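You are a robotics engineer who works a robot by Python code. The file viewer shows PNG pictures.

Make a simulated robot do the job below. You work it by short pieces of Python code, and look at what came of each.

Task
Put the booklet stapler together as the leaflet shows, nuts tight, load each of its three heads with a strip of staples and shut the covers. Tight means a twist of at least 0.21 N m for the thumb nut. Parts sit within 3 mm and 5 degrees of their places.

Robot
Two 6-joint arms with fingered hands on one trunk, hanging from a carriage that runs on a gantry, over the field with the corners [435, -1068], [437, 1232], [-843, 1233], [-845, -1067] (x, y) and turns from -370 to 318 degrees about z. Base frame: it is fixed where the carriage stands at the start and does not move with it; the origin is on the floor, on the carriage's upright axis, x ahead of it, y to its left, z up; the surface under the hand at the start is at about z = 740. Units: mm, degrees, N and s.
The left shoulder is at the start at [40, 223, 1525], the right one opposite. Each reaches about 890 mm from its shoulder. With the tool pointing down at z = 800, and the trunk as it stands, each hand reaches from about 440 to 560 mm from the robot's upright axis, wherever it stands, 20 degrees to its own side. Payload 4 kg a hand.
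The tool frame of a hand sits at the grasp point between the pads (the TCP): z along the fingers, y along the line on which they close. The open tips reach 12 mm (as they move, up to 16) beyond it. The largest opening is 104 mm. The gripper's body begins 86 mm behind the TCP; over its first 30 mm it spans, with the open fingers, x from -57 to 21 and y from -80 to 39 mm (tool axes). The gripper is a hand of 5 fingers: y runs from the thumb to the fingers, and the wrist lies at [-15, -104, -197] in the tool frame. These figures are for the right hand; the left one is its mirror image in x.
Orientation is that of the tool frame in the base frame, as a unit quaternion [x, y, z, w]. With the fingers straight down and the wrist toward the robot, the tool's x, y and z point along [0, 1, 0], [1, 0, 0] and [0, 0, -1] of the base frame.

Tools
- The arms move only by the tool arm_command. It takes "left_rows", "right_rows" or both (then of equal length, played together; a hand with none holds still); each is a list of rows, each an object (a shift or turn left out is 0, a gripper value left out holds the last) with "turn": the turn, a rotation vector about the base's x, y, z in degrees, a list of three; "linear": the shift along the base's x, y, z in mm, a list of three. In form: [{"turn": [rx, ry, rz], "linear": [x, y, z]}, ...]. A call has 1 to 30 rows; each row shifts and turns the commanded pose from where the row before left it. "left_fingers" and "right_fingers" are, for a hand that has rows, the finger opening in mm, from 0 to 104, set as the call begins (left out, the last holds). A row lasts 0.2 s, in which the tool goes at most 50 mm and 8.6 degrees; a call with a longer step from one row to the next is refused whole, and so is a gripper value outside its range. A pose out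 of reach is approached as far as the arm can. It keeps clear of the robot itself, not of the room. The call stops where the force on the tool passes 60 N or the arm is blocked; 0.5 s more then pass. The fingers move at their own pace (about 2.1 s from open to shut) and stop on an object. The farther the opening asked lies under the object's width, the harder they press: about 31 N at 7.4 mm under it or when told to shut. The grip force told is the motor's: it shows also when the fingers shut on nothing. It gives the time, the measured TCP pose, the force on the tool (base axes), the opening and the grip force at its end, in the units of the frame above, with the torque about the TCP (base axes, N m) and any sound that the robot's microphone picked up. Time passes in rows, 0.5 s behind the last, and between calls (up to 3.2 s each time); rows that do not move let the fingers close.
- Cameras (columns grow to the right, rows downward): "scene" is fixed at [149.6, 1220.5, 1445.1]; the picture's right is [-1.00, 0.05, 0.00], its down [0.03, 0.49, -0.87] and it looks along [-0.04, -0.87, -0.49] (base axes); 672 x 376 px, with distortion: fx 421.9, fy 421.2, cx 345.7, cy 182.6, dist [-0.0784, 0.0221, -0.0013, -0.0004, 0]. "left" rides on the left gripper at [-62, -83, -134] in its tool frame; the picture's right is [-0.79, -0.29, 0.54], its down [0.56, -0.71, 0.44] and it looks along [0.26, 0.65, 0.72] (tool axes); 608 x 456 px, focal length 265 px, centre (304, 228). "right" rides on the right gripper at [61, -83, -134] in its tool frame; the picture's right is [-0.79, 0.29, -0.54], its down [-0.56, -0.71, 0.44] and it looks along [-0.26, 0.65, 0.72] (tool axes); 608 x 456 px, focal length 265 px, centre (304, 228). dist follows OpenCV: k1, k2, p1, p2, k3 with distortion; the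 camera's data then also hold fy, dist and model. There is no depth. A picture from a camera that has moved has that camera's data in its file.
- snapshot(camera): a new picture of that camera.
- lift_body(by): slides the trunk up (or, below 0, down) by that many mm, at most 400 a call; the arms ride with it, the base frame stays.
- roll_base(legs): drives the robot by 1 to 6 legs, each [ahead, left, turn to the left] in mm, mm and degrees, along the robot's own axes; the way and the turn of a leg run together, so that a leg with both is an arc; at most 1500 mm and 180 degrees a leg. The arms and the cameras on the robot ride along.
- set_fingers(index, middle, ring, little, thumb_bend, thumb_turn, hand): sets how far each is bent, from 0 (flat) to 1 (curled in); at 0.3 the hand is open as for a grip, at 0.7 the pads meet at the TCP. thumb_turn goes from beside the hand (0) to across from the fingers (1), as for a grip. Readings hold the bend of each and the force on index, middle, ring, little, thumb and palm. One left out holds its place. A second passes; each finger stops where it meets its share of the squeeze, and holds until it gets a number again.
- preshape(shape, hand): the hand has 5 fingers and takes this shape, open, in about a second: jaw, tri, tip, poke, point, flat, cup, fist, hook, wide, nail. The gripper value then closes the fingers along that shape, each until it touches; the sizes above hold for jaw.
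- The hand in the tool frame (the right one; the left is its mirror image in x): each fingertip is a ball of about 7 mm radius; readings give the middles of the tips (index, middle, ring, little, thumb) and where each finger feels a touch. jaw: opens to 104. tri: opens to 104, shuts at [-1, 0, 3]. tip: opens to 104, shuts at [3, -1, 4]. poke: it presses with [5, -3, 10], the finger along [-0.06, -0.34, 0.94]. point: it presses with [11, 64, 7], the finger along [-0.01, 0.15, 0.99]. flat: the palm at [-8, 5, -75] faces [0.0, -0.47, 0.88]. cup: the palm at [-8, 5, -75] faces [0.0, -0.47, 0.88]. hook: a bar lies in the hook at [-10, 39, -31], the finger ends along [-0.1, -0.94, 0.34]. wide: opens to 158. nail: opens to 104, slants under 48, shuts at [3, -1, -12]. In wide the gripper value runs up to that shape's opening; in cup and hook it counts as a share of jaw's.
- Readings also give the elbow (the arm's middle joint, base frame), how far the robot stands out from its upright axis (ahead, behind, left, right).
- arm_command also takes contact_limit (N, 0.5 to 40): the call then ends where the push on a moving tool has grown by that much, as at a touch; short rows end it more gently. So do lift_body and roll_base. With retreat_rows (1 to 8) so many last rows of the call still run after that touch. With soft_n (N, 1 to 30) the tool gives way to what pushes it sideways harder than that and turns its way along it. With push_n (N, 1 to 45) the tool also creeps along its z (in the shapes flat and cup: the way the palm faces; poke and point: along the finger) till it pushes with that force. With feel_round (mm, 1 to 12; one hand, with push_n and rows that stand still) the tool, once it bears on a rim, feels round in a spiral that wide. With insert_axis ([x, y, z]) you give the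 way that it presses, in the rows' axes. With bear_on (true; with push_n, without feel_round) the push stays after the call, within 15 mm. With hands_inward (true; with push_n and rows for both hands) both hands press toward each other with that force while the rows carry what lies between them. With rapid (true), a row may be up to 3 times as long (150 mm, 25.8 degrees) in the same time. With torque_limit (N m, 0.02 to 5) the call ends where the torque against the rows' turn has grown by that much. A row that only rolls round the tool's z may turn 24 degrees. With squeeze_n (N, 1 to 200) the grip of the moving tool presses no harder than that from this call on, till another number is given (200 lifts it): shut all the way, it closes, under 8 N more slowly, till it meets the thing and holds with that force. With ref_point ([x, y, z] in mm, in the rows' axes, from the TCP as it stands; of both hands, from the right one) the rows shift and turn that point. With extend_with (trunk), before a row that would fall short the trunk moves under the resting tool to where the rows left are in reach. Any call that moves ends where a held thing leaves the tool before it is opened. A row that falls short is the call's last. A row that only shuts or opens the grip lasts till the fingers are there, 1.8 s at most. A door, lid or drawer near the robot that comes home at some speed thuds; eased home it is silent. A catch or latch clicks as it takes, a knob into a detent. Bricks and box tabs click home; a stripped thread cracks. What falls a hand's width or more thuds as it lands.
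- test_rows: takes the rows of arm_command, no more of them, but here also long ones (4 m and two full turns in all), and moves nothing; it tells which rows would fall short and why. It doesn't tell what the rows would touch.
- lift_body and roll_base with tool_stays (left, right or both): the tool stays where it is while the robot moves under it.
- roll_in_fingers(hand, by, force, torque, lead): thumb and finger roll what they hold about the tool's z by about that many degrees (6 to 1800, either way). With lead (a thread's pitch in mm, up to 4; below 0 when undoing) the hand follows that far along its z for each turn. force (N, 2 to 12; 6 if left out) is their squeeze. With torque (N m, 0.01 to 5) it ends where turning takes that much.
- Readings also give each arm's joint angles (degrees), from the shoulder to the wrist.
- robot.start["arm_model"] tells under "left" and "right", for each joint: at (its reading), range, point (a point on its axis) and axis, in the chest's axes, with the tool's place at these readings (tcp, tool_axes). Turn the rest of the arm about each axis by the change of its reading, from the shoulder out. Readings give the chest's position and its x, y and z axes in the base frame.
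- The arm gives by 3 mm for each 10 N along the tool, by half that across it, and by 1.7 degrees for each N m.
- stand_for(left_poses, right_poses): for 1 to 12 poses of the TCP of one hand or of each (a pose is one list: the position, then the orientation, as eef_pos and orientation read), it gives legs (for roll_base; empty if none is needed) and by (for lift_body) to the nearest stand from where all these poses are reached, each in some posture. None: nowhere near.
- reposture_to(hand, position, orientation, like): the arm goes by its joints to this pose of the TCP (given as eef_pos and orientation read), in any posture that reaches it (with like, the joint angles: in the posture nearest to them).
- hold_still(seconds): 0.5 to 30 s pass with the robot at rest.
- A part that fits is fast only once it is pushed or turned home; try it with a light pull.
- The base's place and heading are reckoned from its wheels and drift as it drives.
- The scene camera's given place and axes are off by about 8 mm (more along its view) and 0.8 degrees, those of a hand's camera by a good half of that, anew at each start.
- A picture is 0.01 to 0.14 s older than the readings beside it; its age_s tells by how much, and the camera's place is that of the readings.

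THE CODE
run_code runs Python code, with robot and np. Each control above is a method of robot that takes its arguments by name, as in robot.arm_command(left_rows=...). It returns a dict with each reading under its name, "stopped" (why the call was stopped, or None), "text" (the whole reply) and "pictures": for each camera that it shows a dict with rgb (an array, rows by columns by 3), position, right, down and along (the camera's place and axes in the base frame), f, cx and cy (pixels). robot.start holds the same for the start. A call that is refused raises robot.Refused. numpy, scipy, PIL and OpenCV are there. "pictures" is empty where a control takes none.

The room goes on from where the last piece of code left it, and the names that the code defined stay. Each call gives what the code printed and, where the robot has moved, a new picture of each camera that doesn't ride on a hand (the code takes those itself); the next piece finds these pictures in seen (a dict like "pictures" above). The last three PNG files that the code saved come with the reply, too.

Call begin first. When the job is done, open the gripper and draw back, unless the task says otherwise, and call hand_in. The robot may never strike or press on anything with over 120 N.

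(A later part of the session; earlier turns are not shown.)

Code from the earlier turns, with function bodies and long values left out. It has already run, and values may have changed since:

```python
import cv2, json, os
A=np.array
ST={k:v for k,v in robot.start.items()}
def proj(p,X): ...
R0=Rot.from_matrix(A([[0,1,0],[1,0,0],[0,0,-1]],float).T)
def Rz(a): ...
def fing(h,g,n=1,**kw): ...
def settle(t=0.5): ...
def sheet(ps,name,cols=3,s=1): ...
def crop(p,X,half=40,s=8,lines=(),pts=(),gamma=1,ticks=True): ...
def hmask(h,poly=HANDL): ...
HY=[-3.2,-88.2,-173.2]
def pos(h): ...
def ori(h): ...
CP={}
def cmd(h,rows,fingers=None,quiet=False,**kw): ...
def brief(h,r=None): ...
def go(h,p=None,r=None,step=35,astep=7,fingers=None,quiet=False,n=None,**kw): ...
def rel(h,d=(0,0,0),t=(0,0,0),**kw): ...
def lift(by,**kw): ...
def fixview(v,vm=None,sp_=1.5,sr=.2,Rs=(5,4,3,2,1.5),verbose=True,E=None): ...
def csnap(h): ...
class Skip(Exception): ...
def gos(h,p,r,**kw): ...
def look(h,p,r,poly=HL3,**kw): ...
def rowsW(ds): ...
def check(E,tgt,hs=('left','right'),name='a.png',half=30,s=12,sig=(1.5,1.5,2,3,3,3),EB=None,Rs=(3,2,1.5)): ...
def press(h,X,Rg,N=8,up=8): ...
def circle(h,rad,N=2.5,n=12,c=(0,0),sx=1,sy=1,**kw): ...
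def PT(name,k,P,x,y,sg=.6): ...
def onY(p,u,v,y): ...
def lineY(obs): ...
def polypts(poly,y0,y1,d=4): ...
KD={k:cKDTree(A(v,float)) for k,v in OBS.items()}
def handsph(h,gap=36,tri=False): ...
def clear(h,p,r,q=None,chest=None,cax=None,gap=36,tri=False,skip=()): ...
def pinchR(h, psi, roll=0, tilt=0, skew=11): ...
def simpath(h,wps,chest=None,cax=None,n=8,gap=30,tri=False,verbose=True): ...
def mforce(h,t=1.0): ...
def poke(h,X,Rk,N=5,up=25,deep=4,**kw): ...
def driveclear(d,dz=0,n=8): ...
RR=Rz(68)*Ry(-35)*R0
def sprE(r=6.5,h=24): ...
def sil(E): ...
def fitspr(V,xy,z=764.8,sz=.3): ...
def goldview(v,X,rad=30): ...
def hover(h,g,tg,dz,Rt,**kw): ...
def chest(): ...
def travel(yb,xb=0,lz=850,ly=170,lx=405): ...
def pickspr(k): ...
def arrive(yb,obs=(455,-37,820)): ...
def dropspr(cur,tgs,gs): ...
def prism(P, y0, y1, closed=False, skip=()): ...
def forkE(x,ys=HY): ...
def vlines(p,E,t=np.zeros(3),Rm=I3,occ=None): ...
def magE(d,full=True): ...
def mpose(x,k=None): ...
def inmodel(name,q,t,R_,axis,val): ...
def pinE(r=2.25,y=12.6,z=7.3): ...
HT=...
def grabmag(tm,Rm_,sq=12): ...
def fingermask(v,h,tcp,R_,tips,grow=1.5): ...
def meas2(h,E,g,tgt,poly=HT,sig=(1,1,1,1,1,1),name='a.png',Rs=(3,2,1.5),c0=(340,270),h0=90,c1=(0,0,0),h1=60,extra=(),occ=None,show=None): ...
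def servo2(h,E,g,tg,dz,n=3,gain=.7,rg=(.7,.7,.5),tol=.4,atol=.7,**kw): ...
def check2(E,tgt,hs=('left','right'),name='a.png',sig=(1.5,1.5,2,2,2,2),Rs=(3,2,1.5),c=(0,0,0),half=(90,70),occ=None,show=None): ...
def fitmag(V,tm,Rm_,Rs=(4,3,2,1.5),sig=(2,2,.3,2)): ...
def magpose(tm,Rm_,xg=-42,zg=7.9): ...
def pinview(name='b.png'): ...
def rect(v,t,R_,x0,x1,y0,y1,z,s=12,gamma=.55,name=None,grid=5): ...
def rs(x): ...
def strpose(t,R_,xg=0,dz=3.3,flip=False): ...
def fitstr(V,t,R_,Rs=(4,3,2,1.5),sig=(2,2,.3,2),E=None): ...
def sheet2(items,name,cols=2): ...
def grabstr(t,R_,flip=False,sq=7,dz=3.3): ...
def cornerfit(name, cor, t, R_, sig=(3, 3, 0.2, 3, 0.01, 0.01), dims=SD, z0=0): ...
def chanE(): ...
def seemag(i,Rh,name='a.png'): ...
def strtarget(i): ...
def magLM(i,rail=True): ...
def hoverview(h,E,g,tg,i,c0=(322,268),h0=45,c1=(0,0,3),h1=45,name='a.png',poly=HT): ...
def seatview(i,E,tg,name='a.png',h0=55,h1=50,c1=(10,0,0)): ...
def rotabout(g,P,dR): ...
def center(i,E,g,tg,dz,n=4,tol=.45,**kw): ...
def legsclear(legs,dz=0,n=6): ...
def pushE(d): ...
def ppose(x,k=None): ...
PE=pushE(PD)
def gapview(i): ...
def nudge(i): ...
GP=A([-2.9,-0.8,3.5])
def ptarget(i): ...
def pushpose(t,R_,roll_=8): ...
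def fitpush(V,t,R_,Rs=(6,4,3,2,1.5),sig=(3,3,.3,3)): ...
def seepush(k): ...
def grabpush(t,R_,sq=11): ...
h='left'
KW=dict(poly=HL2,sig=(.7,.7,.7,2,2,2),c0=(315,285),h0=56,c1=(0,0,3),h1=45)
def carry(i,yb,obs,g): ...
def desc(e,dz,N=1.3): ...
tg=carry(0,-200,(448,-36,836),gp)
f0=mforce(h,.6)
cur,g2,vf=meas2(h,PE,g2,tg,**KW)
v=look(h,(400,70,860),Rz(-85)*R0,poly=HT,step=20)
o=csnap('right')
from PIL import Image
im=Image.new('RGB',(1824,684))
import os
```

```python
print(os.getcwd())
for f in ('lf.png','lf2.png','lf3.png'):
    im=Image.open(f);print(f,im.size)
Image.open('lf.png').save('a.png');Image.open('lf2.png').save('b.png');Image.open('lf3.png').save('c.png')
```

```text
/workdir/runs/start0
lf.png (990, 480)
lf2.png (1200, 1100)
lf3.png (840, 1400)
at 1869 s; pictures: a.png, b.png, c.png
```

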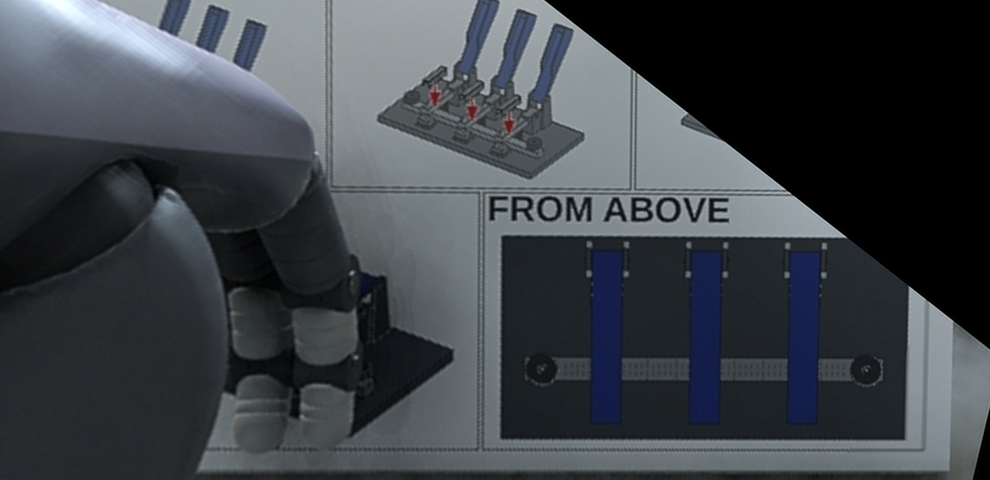

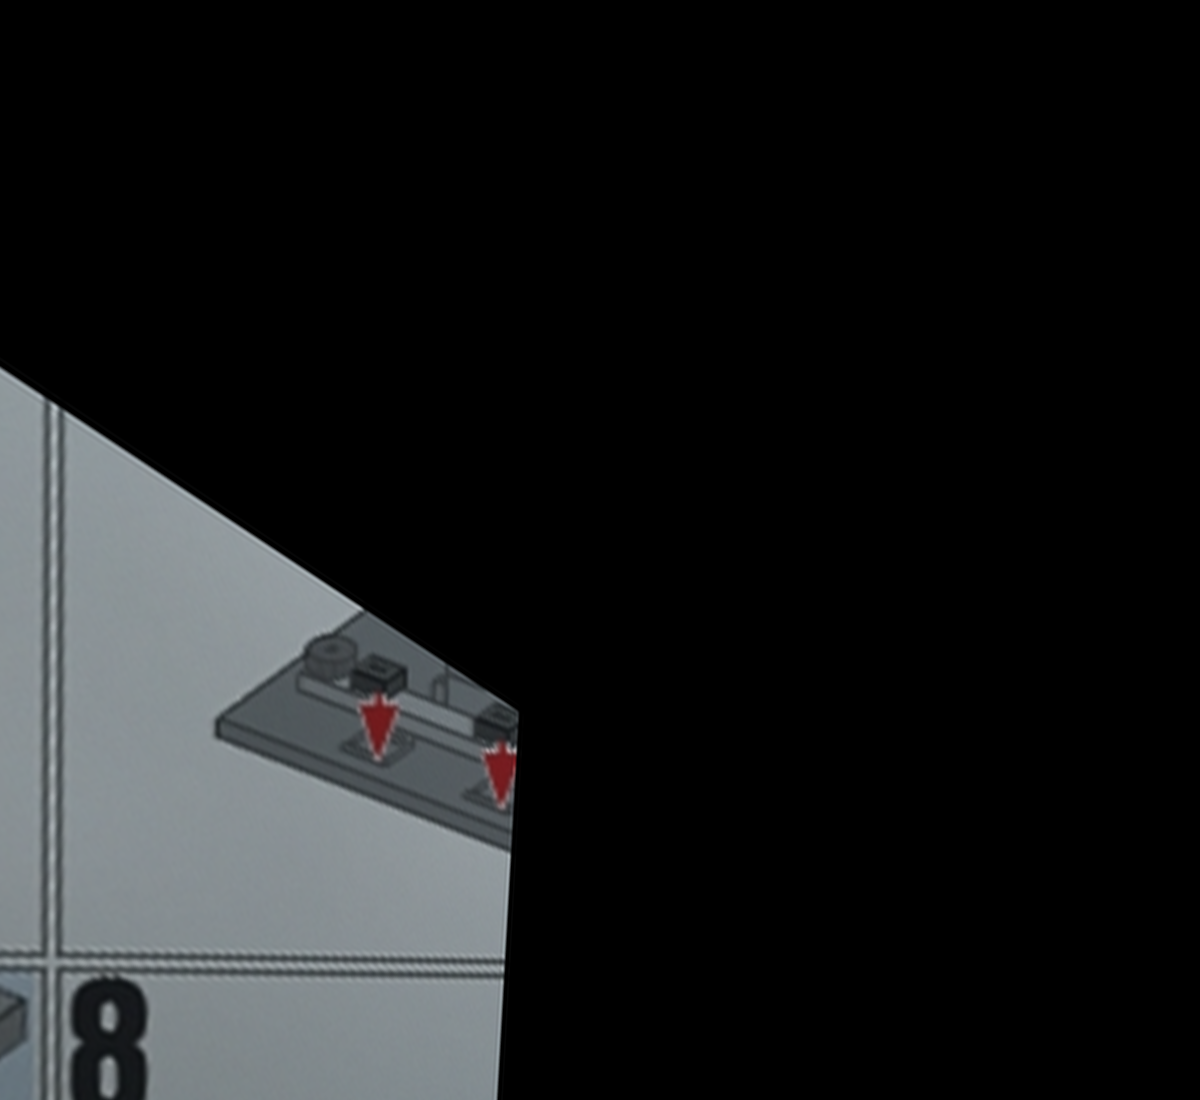

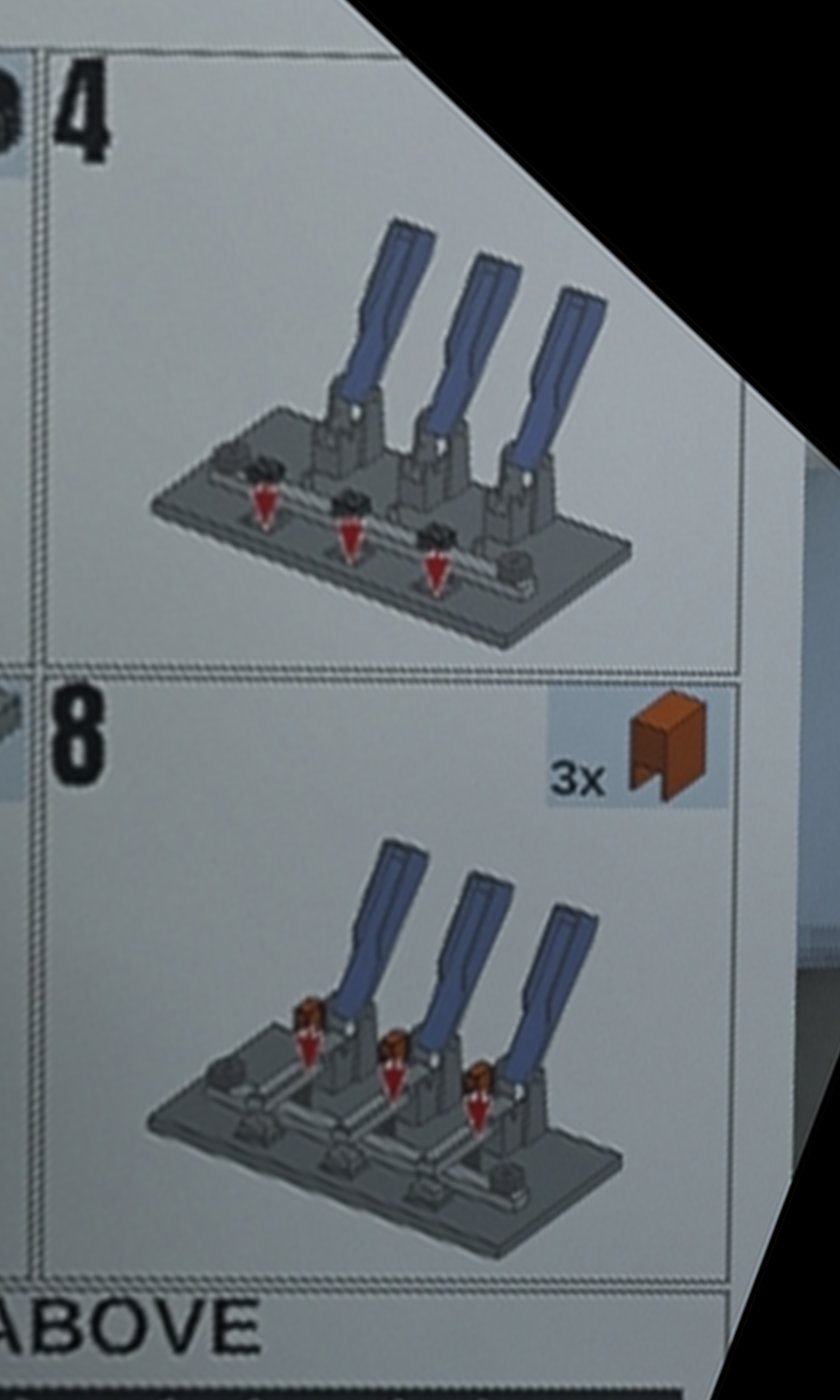

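```python
print(GP, PE[:2])
o=csnap('right');o['mask']=hmask('right',HT);of=fixview(o,Rs=(3,2,1.5),verbose=False)
for s in(-1,):
    for y in HY: print(proj(of,A([492.4,y+s*18.5,812])))
crop(of,A([492.4,-130,812]),70,7,gamma=.7).save('a.png')
S=seen['scene'];Image.fromarray(S['rgb'][100:220,170:300]).resize((1040,960),Image.LANCZOS).save('b.png')
```

```text
[-2.9 -0.8  3.5] [(array([-9.9, -5.8, 24.1]), array([ 9.9, -5.8, 24.1]), array([0., 0., 1.]), array([ 0., -1.,  0.])), (array([ 9.9, -5.8, 24.1]), array([ 9.9,  5.8, 24.1]), array([0., 0., 1.]), array([1., 0., 0.]))]
[256.8 198.5]
[274.4 231.1]
[302.2 282.3]
at 1869 s; pictures: a.png, b.png
```

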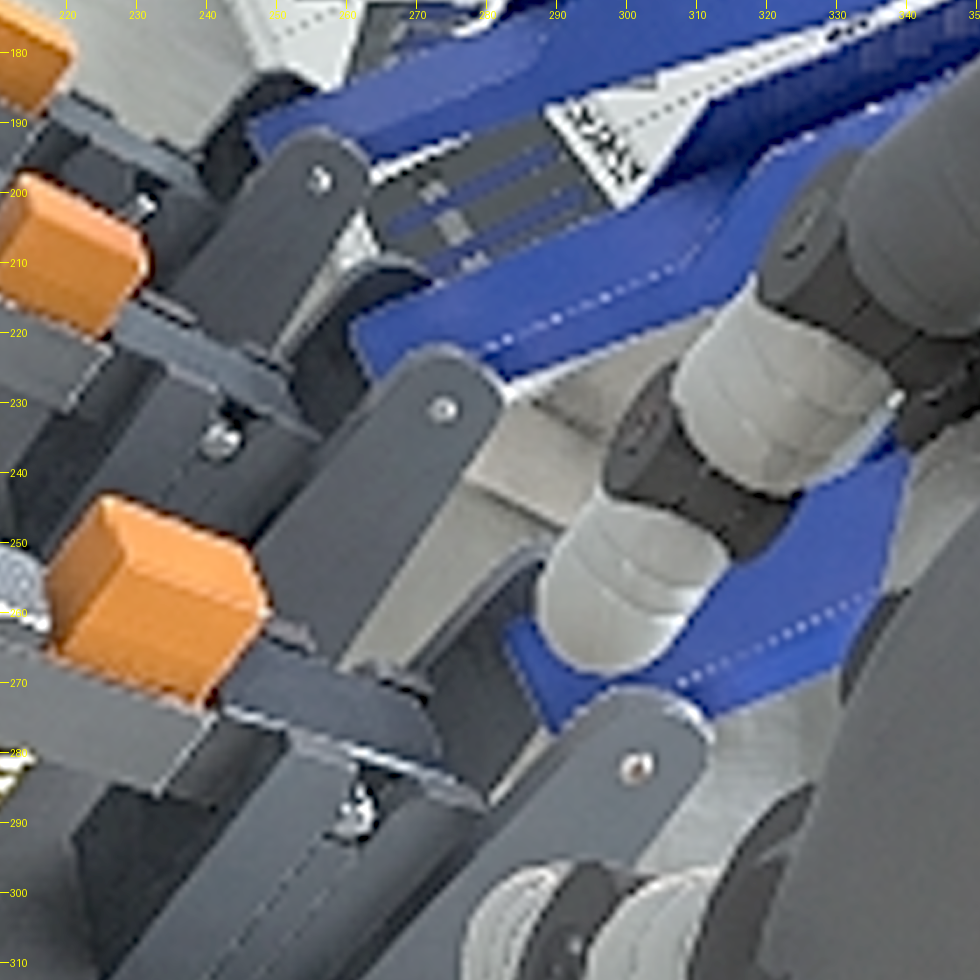

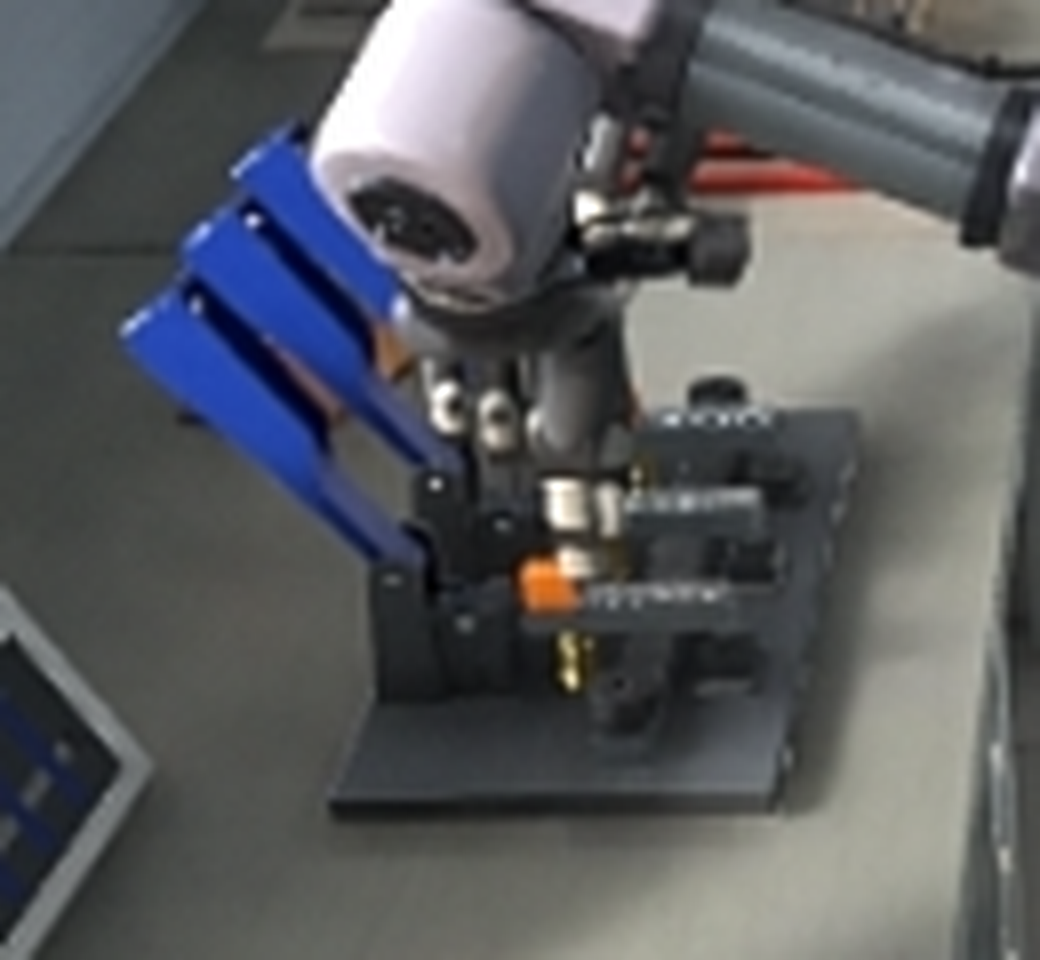

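```python
from scipy.spatial import cKDTree
from matplotlib.path import Path as MPath
```

```text
Traceback (most recent call last):
  File "code244", line 2, in <module>
    from matplotlib.path import Path as MPath
ModuleNotFoundError: No module named 'matplotlib'
at 1869 s; pictures: none, as the robot has not moved
```

```python
from scipy.spatial import cKDTree
HX,HZ=492.4,812.
COUT=A([(-8,-7),(46,-7),(63,-22),(141,-22),(141,11),(125,13),(5,7),(-8,7)],float)
def cpt(i,u,n,a,y=0):
    a=np.radians(a);return A([HX-u*np.cos(a)+n*np.sin(a),HY[i]+y,HZ+u*np.sin(a)+n*np.cos(a)])
def coverpts(i,a):
    P=[]
    for u in np.arange(-8,141.1,3):
        for n in np.arange(-22,13.1,2.5):
            if cv2.pointPolygonTest(COUT.astype(np.float32),(float(u),float(n)),False)>=0:
                for y in np.linspace(-13,13,7): P.append(cpt(i,u,n,a,y))
    return A(P)
KDold=KD['covers'];CA=[125,125,125]
def setcovers(skip=None):
    KD['covers']=cKDTree(np.vstack([coverpts(i,CA[i]) for i in range(3) if i!=skip]))
print(cpt(0,122,-6,125),cpt(0,122,-6,0))
fing(h,44,6,quiet=True);print(ST['left_fingertips'])
fing(h,24,6,quiet=True);T_=A(ST['left_fingertips']);print(T_);GC=(T_[0]+T_[4])/2;d_=T_[0]-T_[4];print(GC,np.degrees(np.arctan2(d_[0],d_[1])),np.degrees(np.arctan2(d_[2],d_[1])))
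Rc=pinchR(h,-90,0,0,9)
setcovers(0)
wp=[(A([420,20,985]),Rc),(cpt(0,122,-6,125)-Rc.apply(GC)+[0,0,60],Rc)]+[(cpt(0,122,-6,a)-Rc.apply(GC),Rc) for a in (125,110,90,70,45,20,0)]
w=simpath(h,wp,gap=44)
```

```text
[557.5  -3.2 915.4] [370.4  -3.2 806. ]
[[-8.0, 27.4, 3.7], [10.7, -4.6, -47.1], [25.3, -6.6, -56.6], [42.1, -8.6, -63.2], [-0.7, -30.5, 2.8]]
[[ -6.9  18.    3.8]
 [ 10.7  -4.6 -47.1]
 [ 26.7  -7.2 -55.4]
 [ 42.1  -8.6 -63.2]
 [  0.2 -20.5   2.8]]
[-3.4 -1.2  3.3] -10.448838300565246 1.4878675288277787
[420.  20. 985.] [  13.    19.7    0.   122.8   62.8 -111.3  -45.1] e 0 margin 4 q2 20 q6 99 jump 3 clear 80.0
[561.   -3.9 978.7] [  35.5    6.2    0.    87.7   45.3 -110.5  -61.6] e 0 margin 1 q2 6 q6 111 jump 5 clear 48.0
[561.   -3.9 918.7] [  32.7    5.5    0.    81.1   42.7 -103.5  -68.1] e 0 margin 5 q2 6 q6 103 jump 1 clear 17.0
[532.   -3.9 932. ] [  28.1    6.3    0.    91.3   44.7 -107.2  -63.8] e 0 margin 8 q2 6 q6 104 jump 1 clear 17.0
[489.9  -3.9 937.3] [  21.3    7.6    0.   102.8   47.3 -109.9  -59.4] e 0 margin 5 q2 6 q6 108 jump 2 clear 29.0
[448.5  -3.9 927.9] [  14.1    8.9    0.   111.4   48.9 -109.8  -57.4] e 0 margin 5 q2 8 q6 110 jump 1 clear 60.0
[405.4  -3.9 897.3] [   5.4    9.6    0.   116.6   48.5 -106.4  -59. ] e 0 margin 6 q2 9 q6 106 jump 1 clear 82.0
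[379.2  -3.9 851.4] [  -0.8    8.8    0.   115.    46.  -100.7  -64.4] e 0 margin 9 q2 9 q6 101 jump 1 clear 62.0
[373.9  -3.9 809.3] [ -2.5   7.6   0.  109.1  44.  -95.6 -70. ] e 0 margin 15 q2 8 q6 96 jump 1 clear 28.0
at 1873 s; pictures: scene
```

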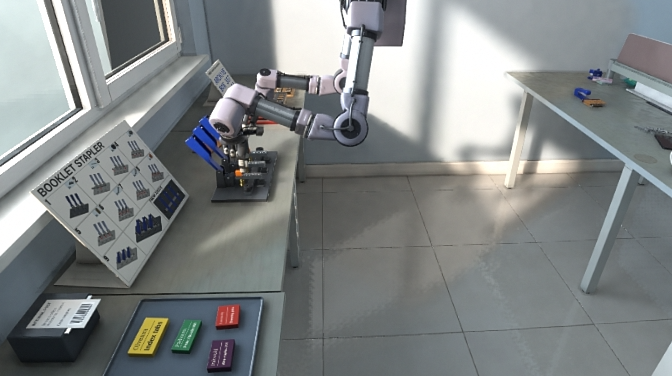

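```python
for dzc in (60,110):
  for roll in (0,10):
    Rc=pinchR(h,-90,roll,0,10)
    c=chest()+[0,0,dzc];print(dzc,roll)
    wp=[(A([420,20,985]),Rc),(cpt(0,122,-6,125)-Rc.apply(GC)+[0,0,60],Rc)]+[(cpt(0,122,-6,a)-Rc.apply(GC),Rc) for a in (125,110,90,70,45,20,0)]
    w=simpath(h,wp,chest=c,gap=44,verbose=False);print(w[:,0].max(),w[8:,1].min(),w[:,2].min(),w[:,5].min())
```

```text
60 0
7.4915339651468e-11 7.623237930240521 5.037102415508904 17.0
60 10
2.5338340333955355e-11 15.545401809461723 5.5465359902083415 17.0
110 0
1.4018685748188863e-11 13.153407326478842 4.565039712014488 17.0
110 10
2.339707168127558e-11 21.399046560032062 5.028665218005099 17.0
at 1873 s; pictures: none, as the robot has not moved
```

```python
setcovers()
lift(110)
Rc=pinchR(h,-90,10,0,10)
fing(h,46,4,quiet=True)
i=0;P0=cpt(i,122,-6,125);p0=P0-Rc.apply(GC)
w=simpath(h,[(A([440,10,990]),Rc),(p0+[0,0,65],Rc)],gap=46);assert w[:,5].min()>15
gos(h,(440,10,990),Rc,quiet=True);gos(h,p0+[0,0,65],Rc,quiet=True,step=20)
settle();v=csnap(h);o=csnap('right')
def coverlines(i,a,col=(255,0,0,200)):
    L=[]
    for y in(-13,13): L.append((A([cpt(i,u,n,a,y) for u,n in list(COUT)+[COUT[0]]]),col))
    for u,n in COUT[3:5]: L.append((A([cpt(i,u,n,a,y) for y in(-13,13)]),col))
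    return L
ln=[l for k in range(3) for l in coverlines(k,CA[k])]
sheet([crop(v,P0,110,4,ln,pts=[cpt(i,122,-6,125,13)],gamma=.7),crop(o,P0,110,4,ln,gamma=.7)],'a.png',2)
```

```text
chest [-6.2, -199.8, 1435.5] None L [401.3  69.3 968.8] R [ 447.7 -238.3  945.2]
[440.  10. 990.] [  3.8  12.    0.  113.7  47.6 -94.1 -67.1] e 0 margin 19 q2 12 q6 94 jump 2 clear 114.0
[560.4  -3.8 984.2] [ 24.4   5.7   0.   85.4  41.6 -91.4 -75.5] e 0 margin 20 q2 6 q6 91 jump 4 clear 37.0
at 1884 s; pictures: scene, a.png
```

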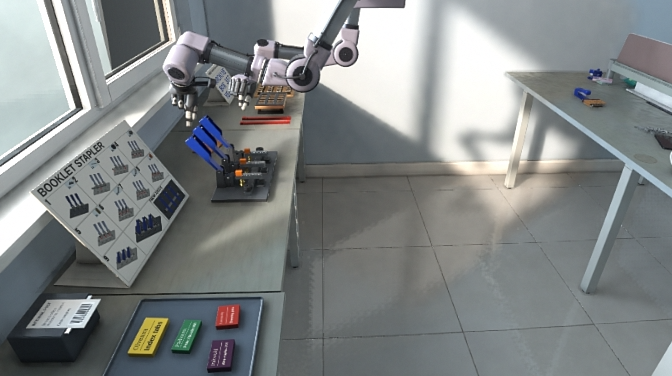

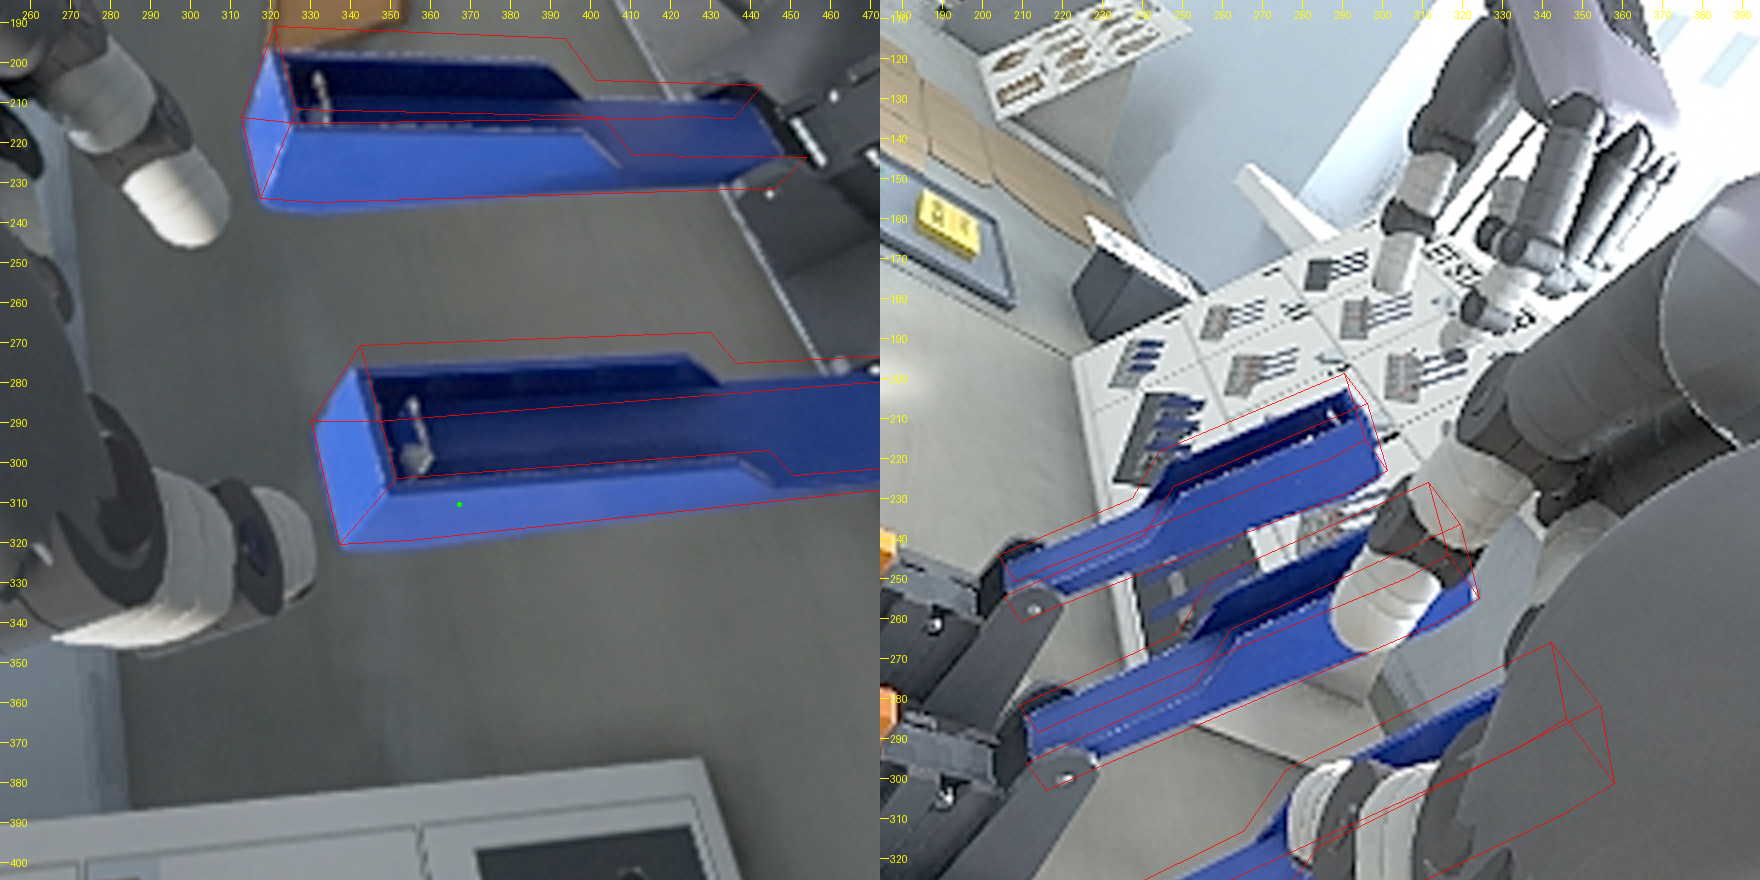

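```python
v['mask']=hmask(h,HT);o['mask']=hmask('right',HT)
vf=fixview(v,Rs=(5,4,3,2,1.5),verbose=False);of=fixview(o,Rs=(5,4,3,2,1.5),verbose=False);print(vf['fix'],of['fix'])
for nm,k,px in (('c0 skirt tip +y',vf,(349.5,306.8)),('c0 skirt tip -y',vf,(341.5,276.3))):
    pass
from scipy.optimize import least_squares
def res(x):
    a,L,nb,nt,w,dy=x;r=[]
    r+=list(proj(vf,cpt(0,L,nb,a,w+dy))-[349.5,306.8]);r+=list(proj(vf,cpt(0,L,nb,a,-w+dy))-[341.5,276.3])
    r+=list(proj(vf,cpt(0,L,nt,a,w+dy))-[337.3,321.3]);r+=list(proj(vf,cpt(0,L,nt,a,-w+dy))-[330.7,291])
    r+=list(proj(vf,cpt(1,L,nb,a,w+dy))-[325.8,216.5]);r+=list(proj(vf,cpt(1,L,nb,a,-w+dy))-[320.5,196.5])
    r+=list(proj(of,cpt(0,L,nb,a,w+dy))-[291,202.5]);r+=list(proj(of,cpt(0,L,nt,a,-w+dy))-[300.5,223])
    r+=[(a-125)/2];return r
s=least_squares(res,[125,141,-20,11,12,0]);print(s.x,np.round(s.fun,1))
```

```text
[ 0.9  1.1 -0.1] [ 0.1 -0.7  0.3]
[124.4 139.9 -14.5  12.9  12.4  -0.7] [ 0.2  0.6 -0.1 -0.2  0.3 -0.6  0.2  0.4 -0.1 -0.2 -0.1  0.   0.2 -0.2  0.6  0.3 -0.3]
at 1884 s; pictures: none, as the robot has not moved
```

```python
COUT=A([(-8,-6),(46,-4),(63,-15),(140,-15),(140,13),(125,14),(5,7),(-8,7)],float);CA=[124.4]*3
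def pinchcover(i,fix):
    P0=cpt(i,120,-1,CA[i],-.4)-fix;p0=P0-Rc.apply(GC)
    setcovers(i);w=simpath(h,[(p0+[0,0,30],Rc),(p0,Rc)],gap=46,verbose=False);assert w[:,5].min()>10 and w[:,0].max()<1
    go(h,p0+[0,0,35],Rc,step=10,quiet=True)
    r=go(h,p0,Rc,step=4,contact_limit=2.5,quiet=True)
    if r['stopped']: brief(h,r);raise Skip('touched')
    f0=mforce(h,.6)
    fing(h,0,14,squeeze_n=4,quiet=True);r=fing(h,0,4,squeeze_n=5)
    print(mforce(h,.6)-f0,ST['left_touch'])
    return f0
f0=pinchcover(0,vf['fix'])
settle();v=csnap(h);o=csnap('right');ln=[l for k in range(3) for l in coverlines(k,CA[k])]
sheet([crop(v,P0,110,4,ln,gamma=.7),crop(o,P0,55,8,gamma=.7)],'a.png',2)
```

```text
l p=[560.3  -5.7 915.1] ZYX=[-79.9  -1.8   9.8] F=[-0.5  0.3  0.4] T=[-0.02, 0.0, 0.01] gap=19.8 gf=5.3 ff=[5.4, 0.1, 0.0, 0.0, 5.3, 0.0]
[-0.1 -0.7  0.1] [[-6.0, 8.6, 5.7], None, None, None, [-0.9, -16.6, 3.9]]
at 1894 s; pictures: scene, a.png
```

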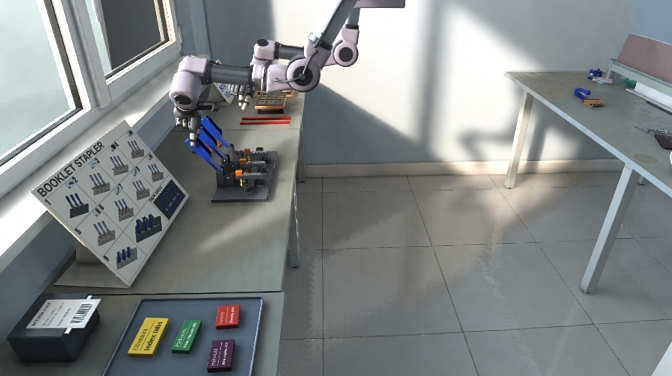

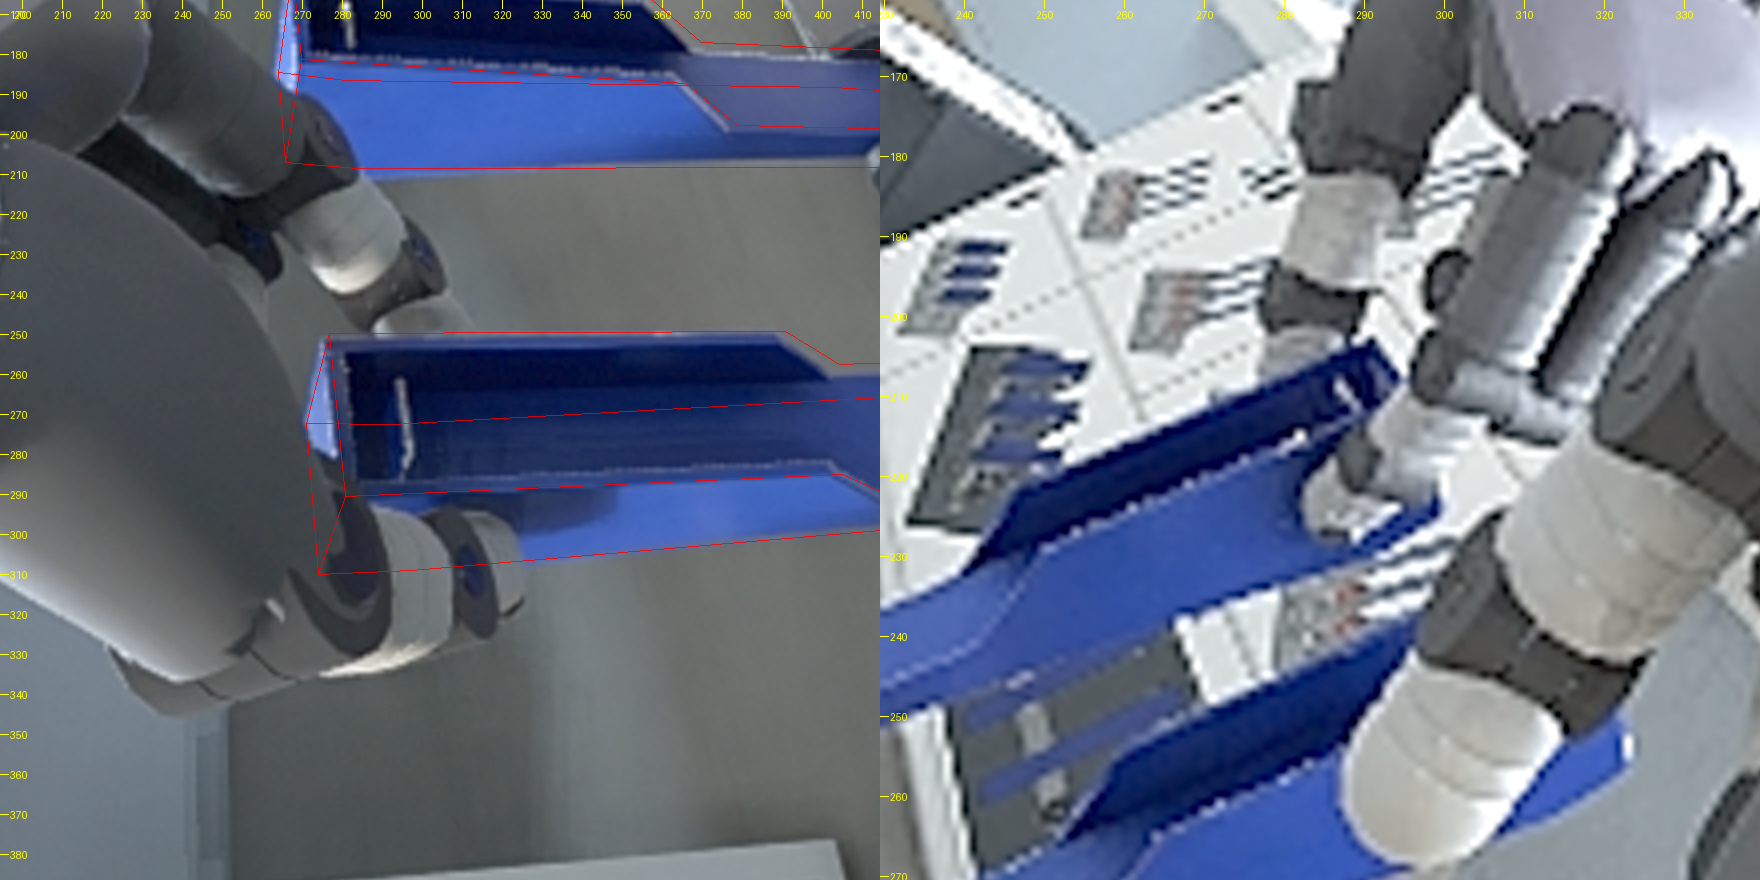

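```python
def pinchpt():
    T=A(ST['left_fingertips']);return ori(h).apply((T[0]+T[4])/2)
def arc(i,a1,fix,step=2.5,N=5,dr=0):
    off=pinchpt();P=CP[h][0]+off+fix;d=P-[HX,0,HZ];r=np.hypot(d[0],d[2]);a0=np.degrees(np.arctan2(d[2],-d[0]))
    n=int(np.ceil(abs(a1-a0)/step));aa=np.radians(np.linspace(a0,a1,n+1));rr=np.linspace(r,r+dr,n+1)
    Q=np.stack([-rr*np.cos(aa),0*aa,rr*np.sin(aa)],1)
    res=cmd(h,rowsW(list(np.diff(Q,axis=0))),contact_limit=N,quiet=True)
    f=mforce(h,.5)-f0;d=pos(h)+pinchpt()+fix-[HX,0,HZ];a=np.arctan2(d[2],-d[0])
    er=A([-np.cos(a),0,np.sin(a)]);et=A([np.sin(a),0,np.cos(a)])
    print('r',round(r,1),'->',round(np.hypot(d[0],d[2]),1),'a',round(a0,1),'->',round(np.degrees(a),1),'stop',res['stopped'] is not None,'Fr,Ft(open+),Fy',round(f@er,1),round(f@et,1),round(f[1],1),ST['left_finger_gap'],ST['left_finger forces'],[l for l in res['text'].split('\n') if 'ound' in l and 'around' not in l])
    return res
fx=vf['fix']
r=arc(0,112,fx);r=arc(0,98,fx);print(r['text'])
```

```text
r 119.4 -> 118.0 a 124.0 -> 112.4 stop False Fr,Ft(open+),Fy -1.6 0.4 -0.6 19.8 [5.6, 0.0, 0.1, 0.1, 5.0, 0.0] []
r 119.1 -> 118.7 a 112.1 -> 97.7 stop False Fr,Ft(open+),Fy -1.9 0.3 -0.9 19.8 [5.4, 0.0, 0.0, 0.1, 4.8, 0.0] []
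clock: 1897.9
left_eef_pos: [510.1, -7.3, 934.7]
left_orientation: [0.992, 0.088, 0.086, 0.008]
left_force: [0.0, -1.5, -2.7]
left_ft_torque: [-0.01, -0.05, 0.03]
left_finger_gap: 19.8
left_gripper_force: 5.0
left_shape: tip
left_bend: [0.64, 0.99, 1.0, 1.0, 0.59, 1.0]
left_finger forces: [5.4, 0.1, 0.0, 0.1, 4.8, 0.0]
left_fingertips: [[-6.7, 13.7, 4.2], [9.7, -2.9, -56.0], [27.0, -4.5, -64.0], [43.3, -7.9, -69.2], [0.0, -22.3, 3.3]]
left_touch: [[-6.0, 8.9, 4.0], -, -, -, [-1.1, -16.9, 3.1]]
left_joint angles: [14.6, 5.4, 0.0, 90.8, 41.4, -87.5, -77.7]
left_elbow: [155.1, 51.3, 1112.1]
right_eef_pos: [446.2, -237.8, 946.1]
right_orientation: [0.182, 0.936, 0.296, 0.056]
right_force: [0.4, 0.9, 0.6]
right_ft_torque: [-0.03, 0.03, -0.04]
right_finger_gap: 18.7
right_gripper_force: 0.0
right_shape: tip
right_bend: [0.63, 0.93, 0.95, 0.96, 0.63, 1.0]
right_finger forces: [0.0, 0.0, 0.0, 0.0, 0.1, 0.1]
right_fingertips: [[7.4, 16.2, 3.6], [-10.1, -3.8, -47.7], [-24.8, -6.9, -55.1], [-42.7, -10.4, -61.6], [-0.4, -18.6, 3.1]]
right_joint angles: [1.6, -4.4, 0.0, 96.4, 64.1, -73.6, -75.6]
right_elbow: [69.8, -396.1, 1096.7]
left joints allow a turn about the tool's z of: [60.0, -70.0]
trunk travel left (down, up): [-608.0, 192.0]
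robot x, y, heading: [-4.3, -197.2, -1.3]
stands out: [561.0, 94.0, 357.0, 283.0]
chest position: [-6.3, -199.9, 1435.5]
chest axes: [[0.9997, -0.0227, -0.0002], [0.0227, 0.9997, -0.0001], [0.0002, 0.0001, 1.0]]
at 1898 s; pictures: scene
```

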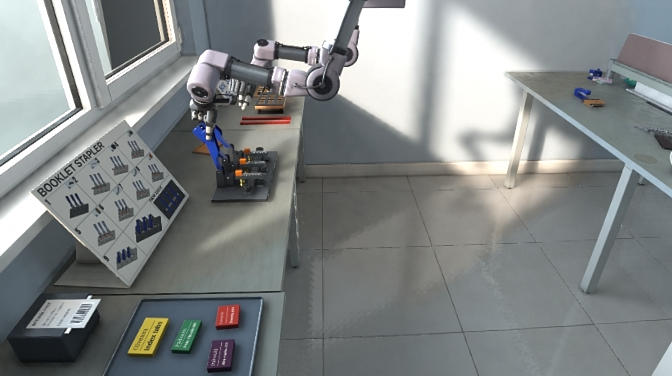

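```python
def Fr(fix):
    f=mforce(h,.5)-f0;d=pos(h)+pinchpt()+fix-[HX,0,HZ];a=np.arctan2(d[2],-d[0]);return f@A([-np.cos(a),0,np.sin(a)])
for a1 in (80,60,40,20):
    r=arc(0,a1,fx,dr=float(np.clip(.4*Fr(fx),-1.2,1.2)))
    if r['stopped']: break
settle();v=csnap(h);o=csnap('right');X=cpt(0,100,0,20)
sheet([crop(v,(340,270),110,4,gamma=.7),crop(o,X,75,6,coverlines(0,20),gamma=.7)],'a.png',2)
```

```text
r 118.9 -> 119.9 a 98.0 -> 79.5 stop False Fr,Ft(open+),Fy -2.2 0.5 -0.8 19.7 [5.4, 0.0, 0.0, 0.0, 4.9, 0.1] []
r 118.2 -> 119.9 a 80.2 -> 59.8 stop False Fr,Ft(open+),Fy -0.5 0.1 0.2 20.7 [5.3, 0.1, 0.0, 0.1, 5.7, 0.1] []
r 118.6 -> 119.1 a 59.8 -> 39.5 stop False Fr,Ft(open+),Fy -1.0 -0.3 -0.5 20.8 [5.8, 0.0, 0.0, 0.1, 5.4, 0.1] []
r 118.7 -> 118.2 a 39.8 -> 19.8 stop False Fr,Ft(open+),Fy 2.4 -0.4 -0.4 18.1 [5.4, 0.1, 0.0, 0.0, 5.0, 0.0] []
at 1911 s; pictures: scene, a.png
```

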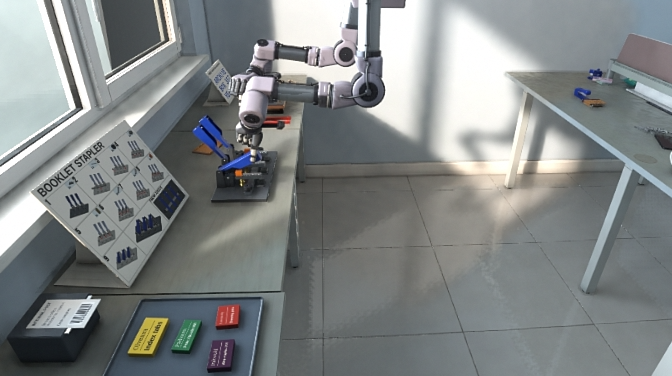

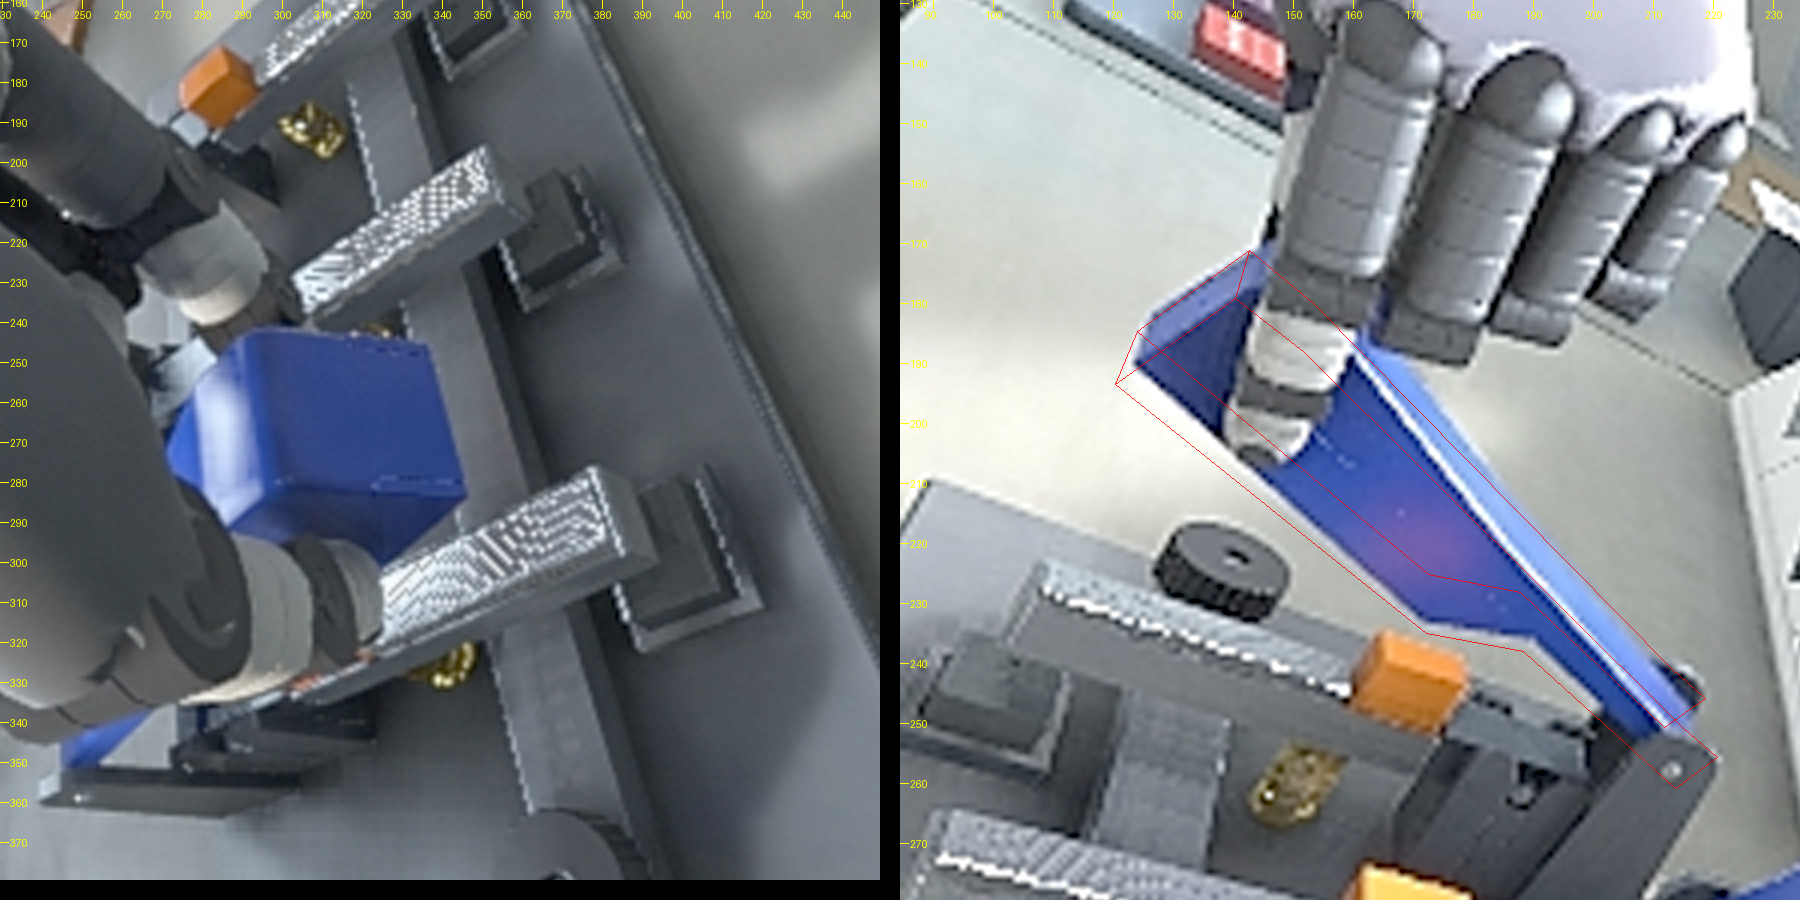

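```python
pr=CP['right'][0].copy();pr[2]=845
CA[0]=20;setcovers();w=simpath('right',[(pr,RR)],gap=20);assert w[:,5].min()>20
gos('right',pr,RR,quiet=True)
r=arc(0,8,fx,step=1.5,N=3,dr=float(np.clip(.4*Fr(fx),-1.2,1.2)))
r=arc(0,-6,fx,step=.6,N=2.5,dr=float(np.clip(.4*Fr(fx),-1.2,1.2)));print(r['stopped'],[k for k in r if 'sound' in k or 'hear' in k])
settle();v=csnap(h);o=csnap('right');X=cpt(0,75,0,0)
sheet([crop(v,(340,270),110,4,gamma=.7),crop(o,X,75,6,coverlines(0,0),gamma=.7)],'a.png',2)
```

```text
[ 447.7 -238.3  845. ] [  7.5  -2.4   0.   70.8  72.9 -66.2 -95.2] e 0 margin 19 q2 -4 q6 66 jump 4 clear 48.0
r 117.9 -> 118.9 a 19.8 -> 7.6 stop False Fr,Ft(open+),Fy -0.2 -0.9 -0.3 17.1 [5.5, 0.0, 0.1, 0.0, 5.4, 0.1] []
r 119.2 -> 119.3 a 7.9 -> -3.2 stop True Fr,Ft(open+),Fy 0.3 0.8 -0.2 19.0 [6.0, 0.0, 0.0, 0.1, 5.7, 0.0] []
stopped in row 21 (left hand): the force on the tool changed by as much as was asked; the commanded pose now lies on the row's line, as far along as the tool got ['heard']
at 1922 s; pictures: scene, a.png
```

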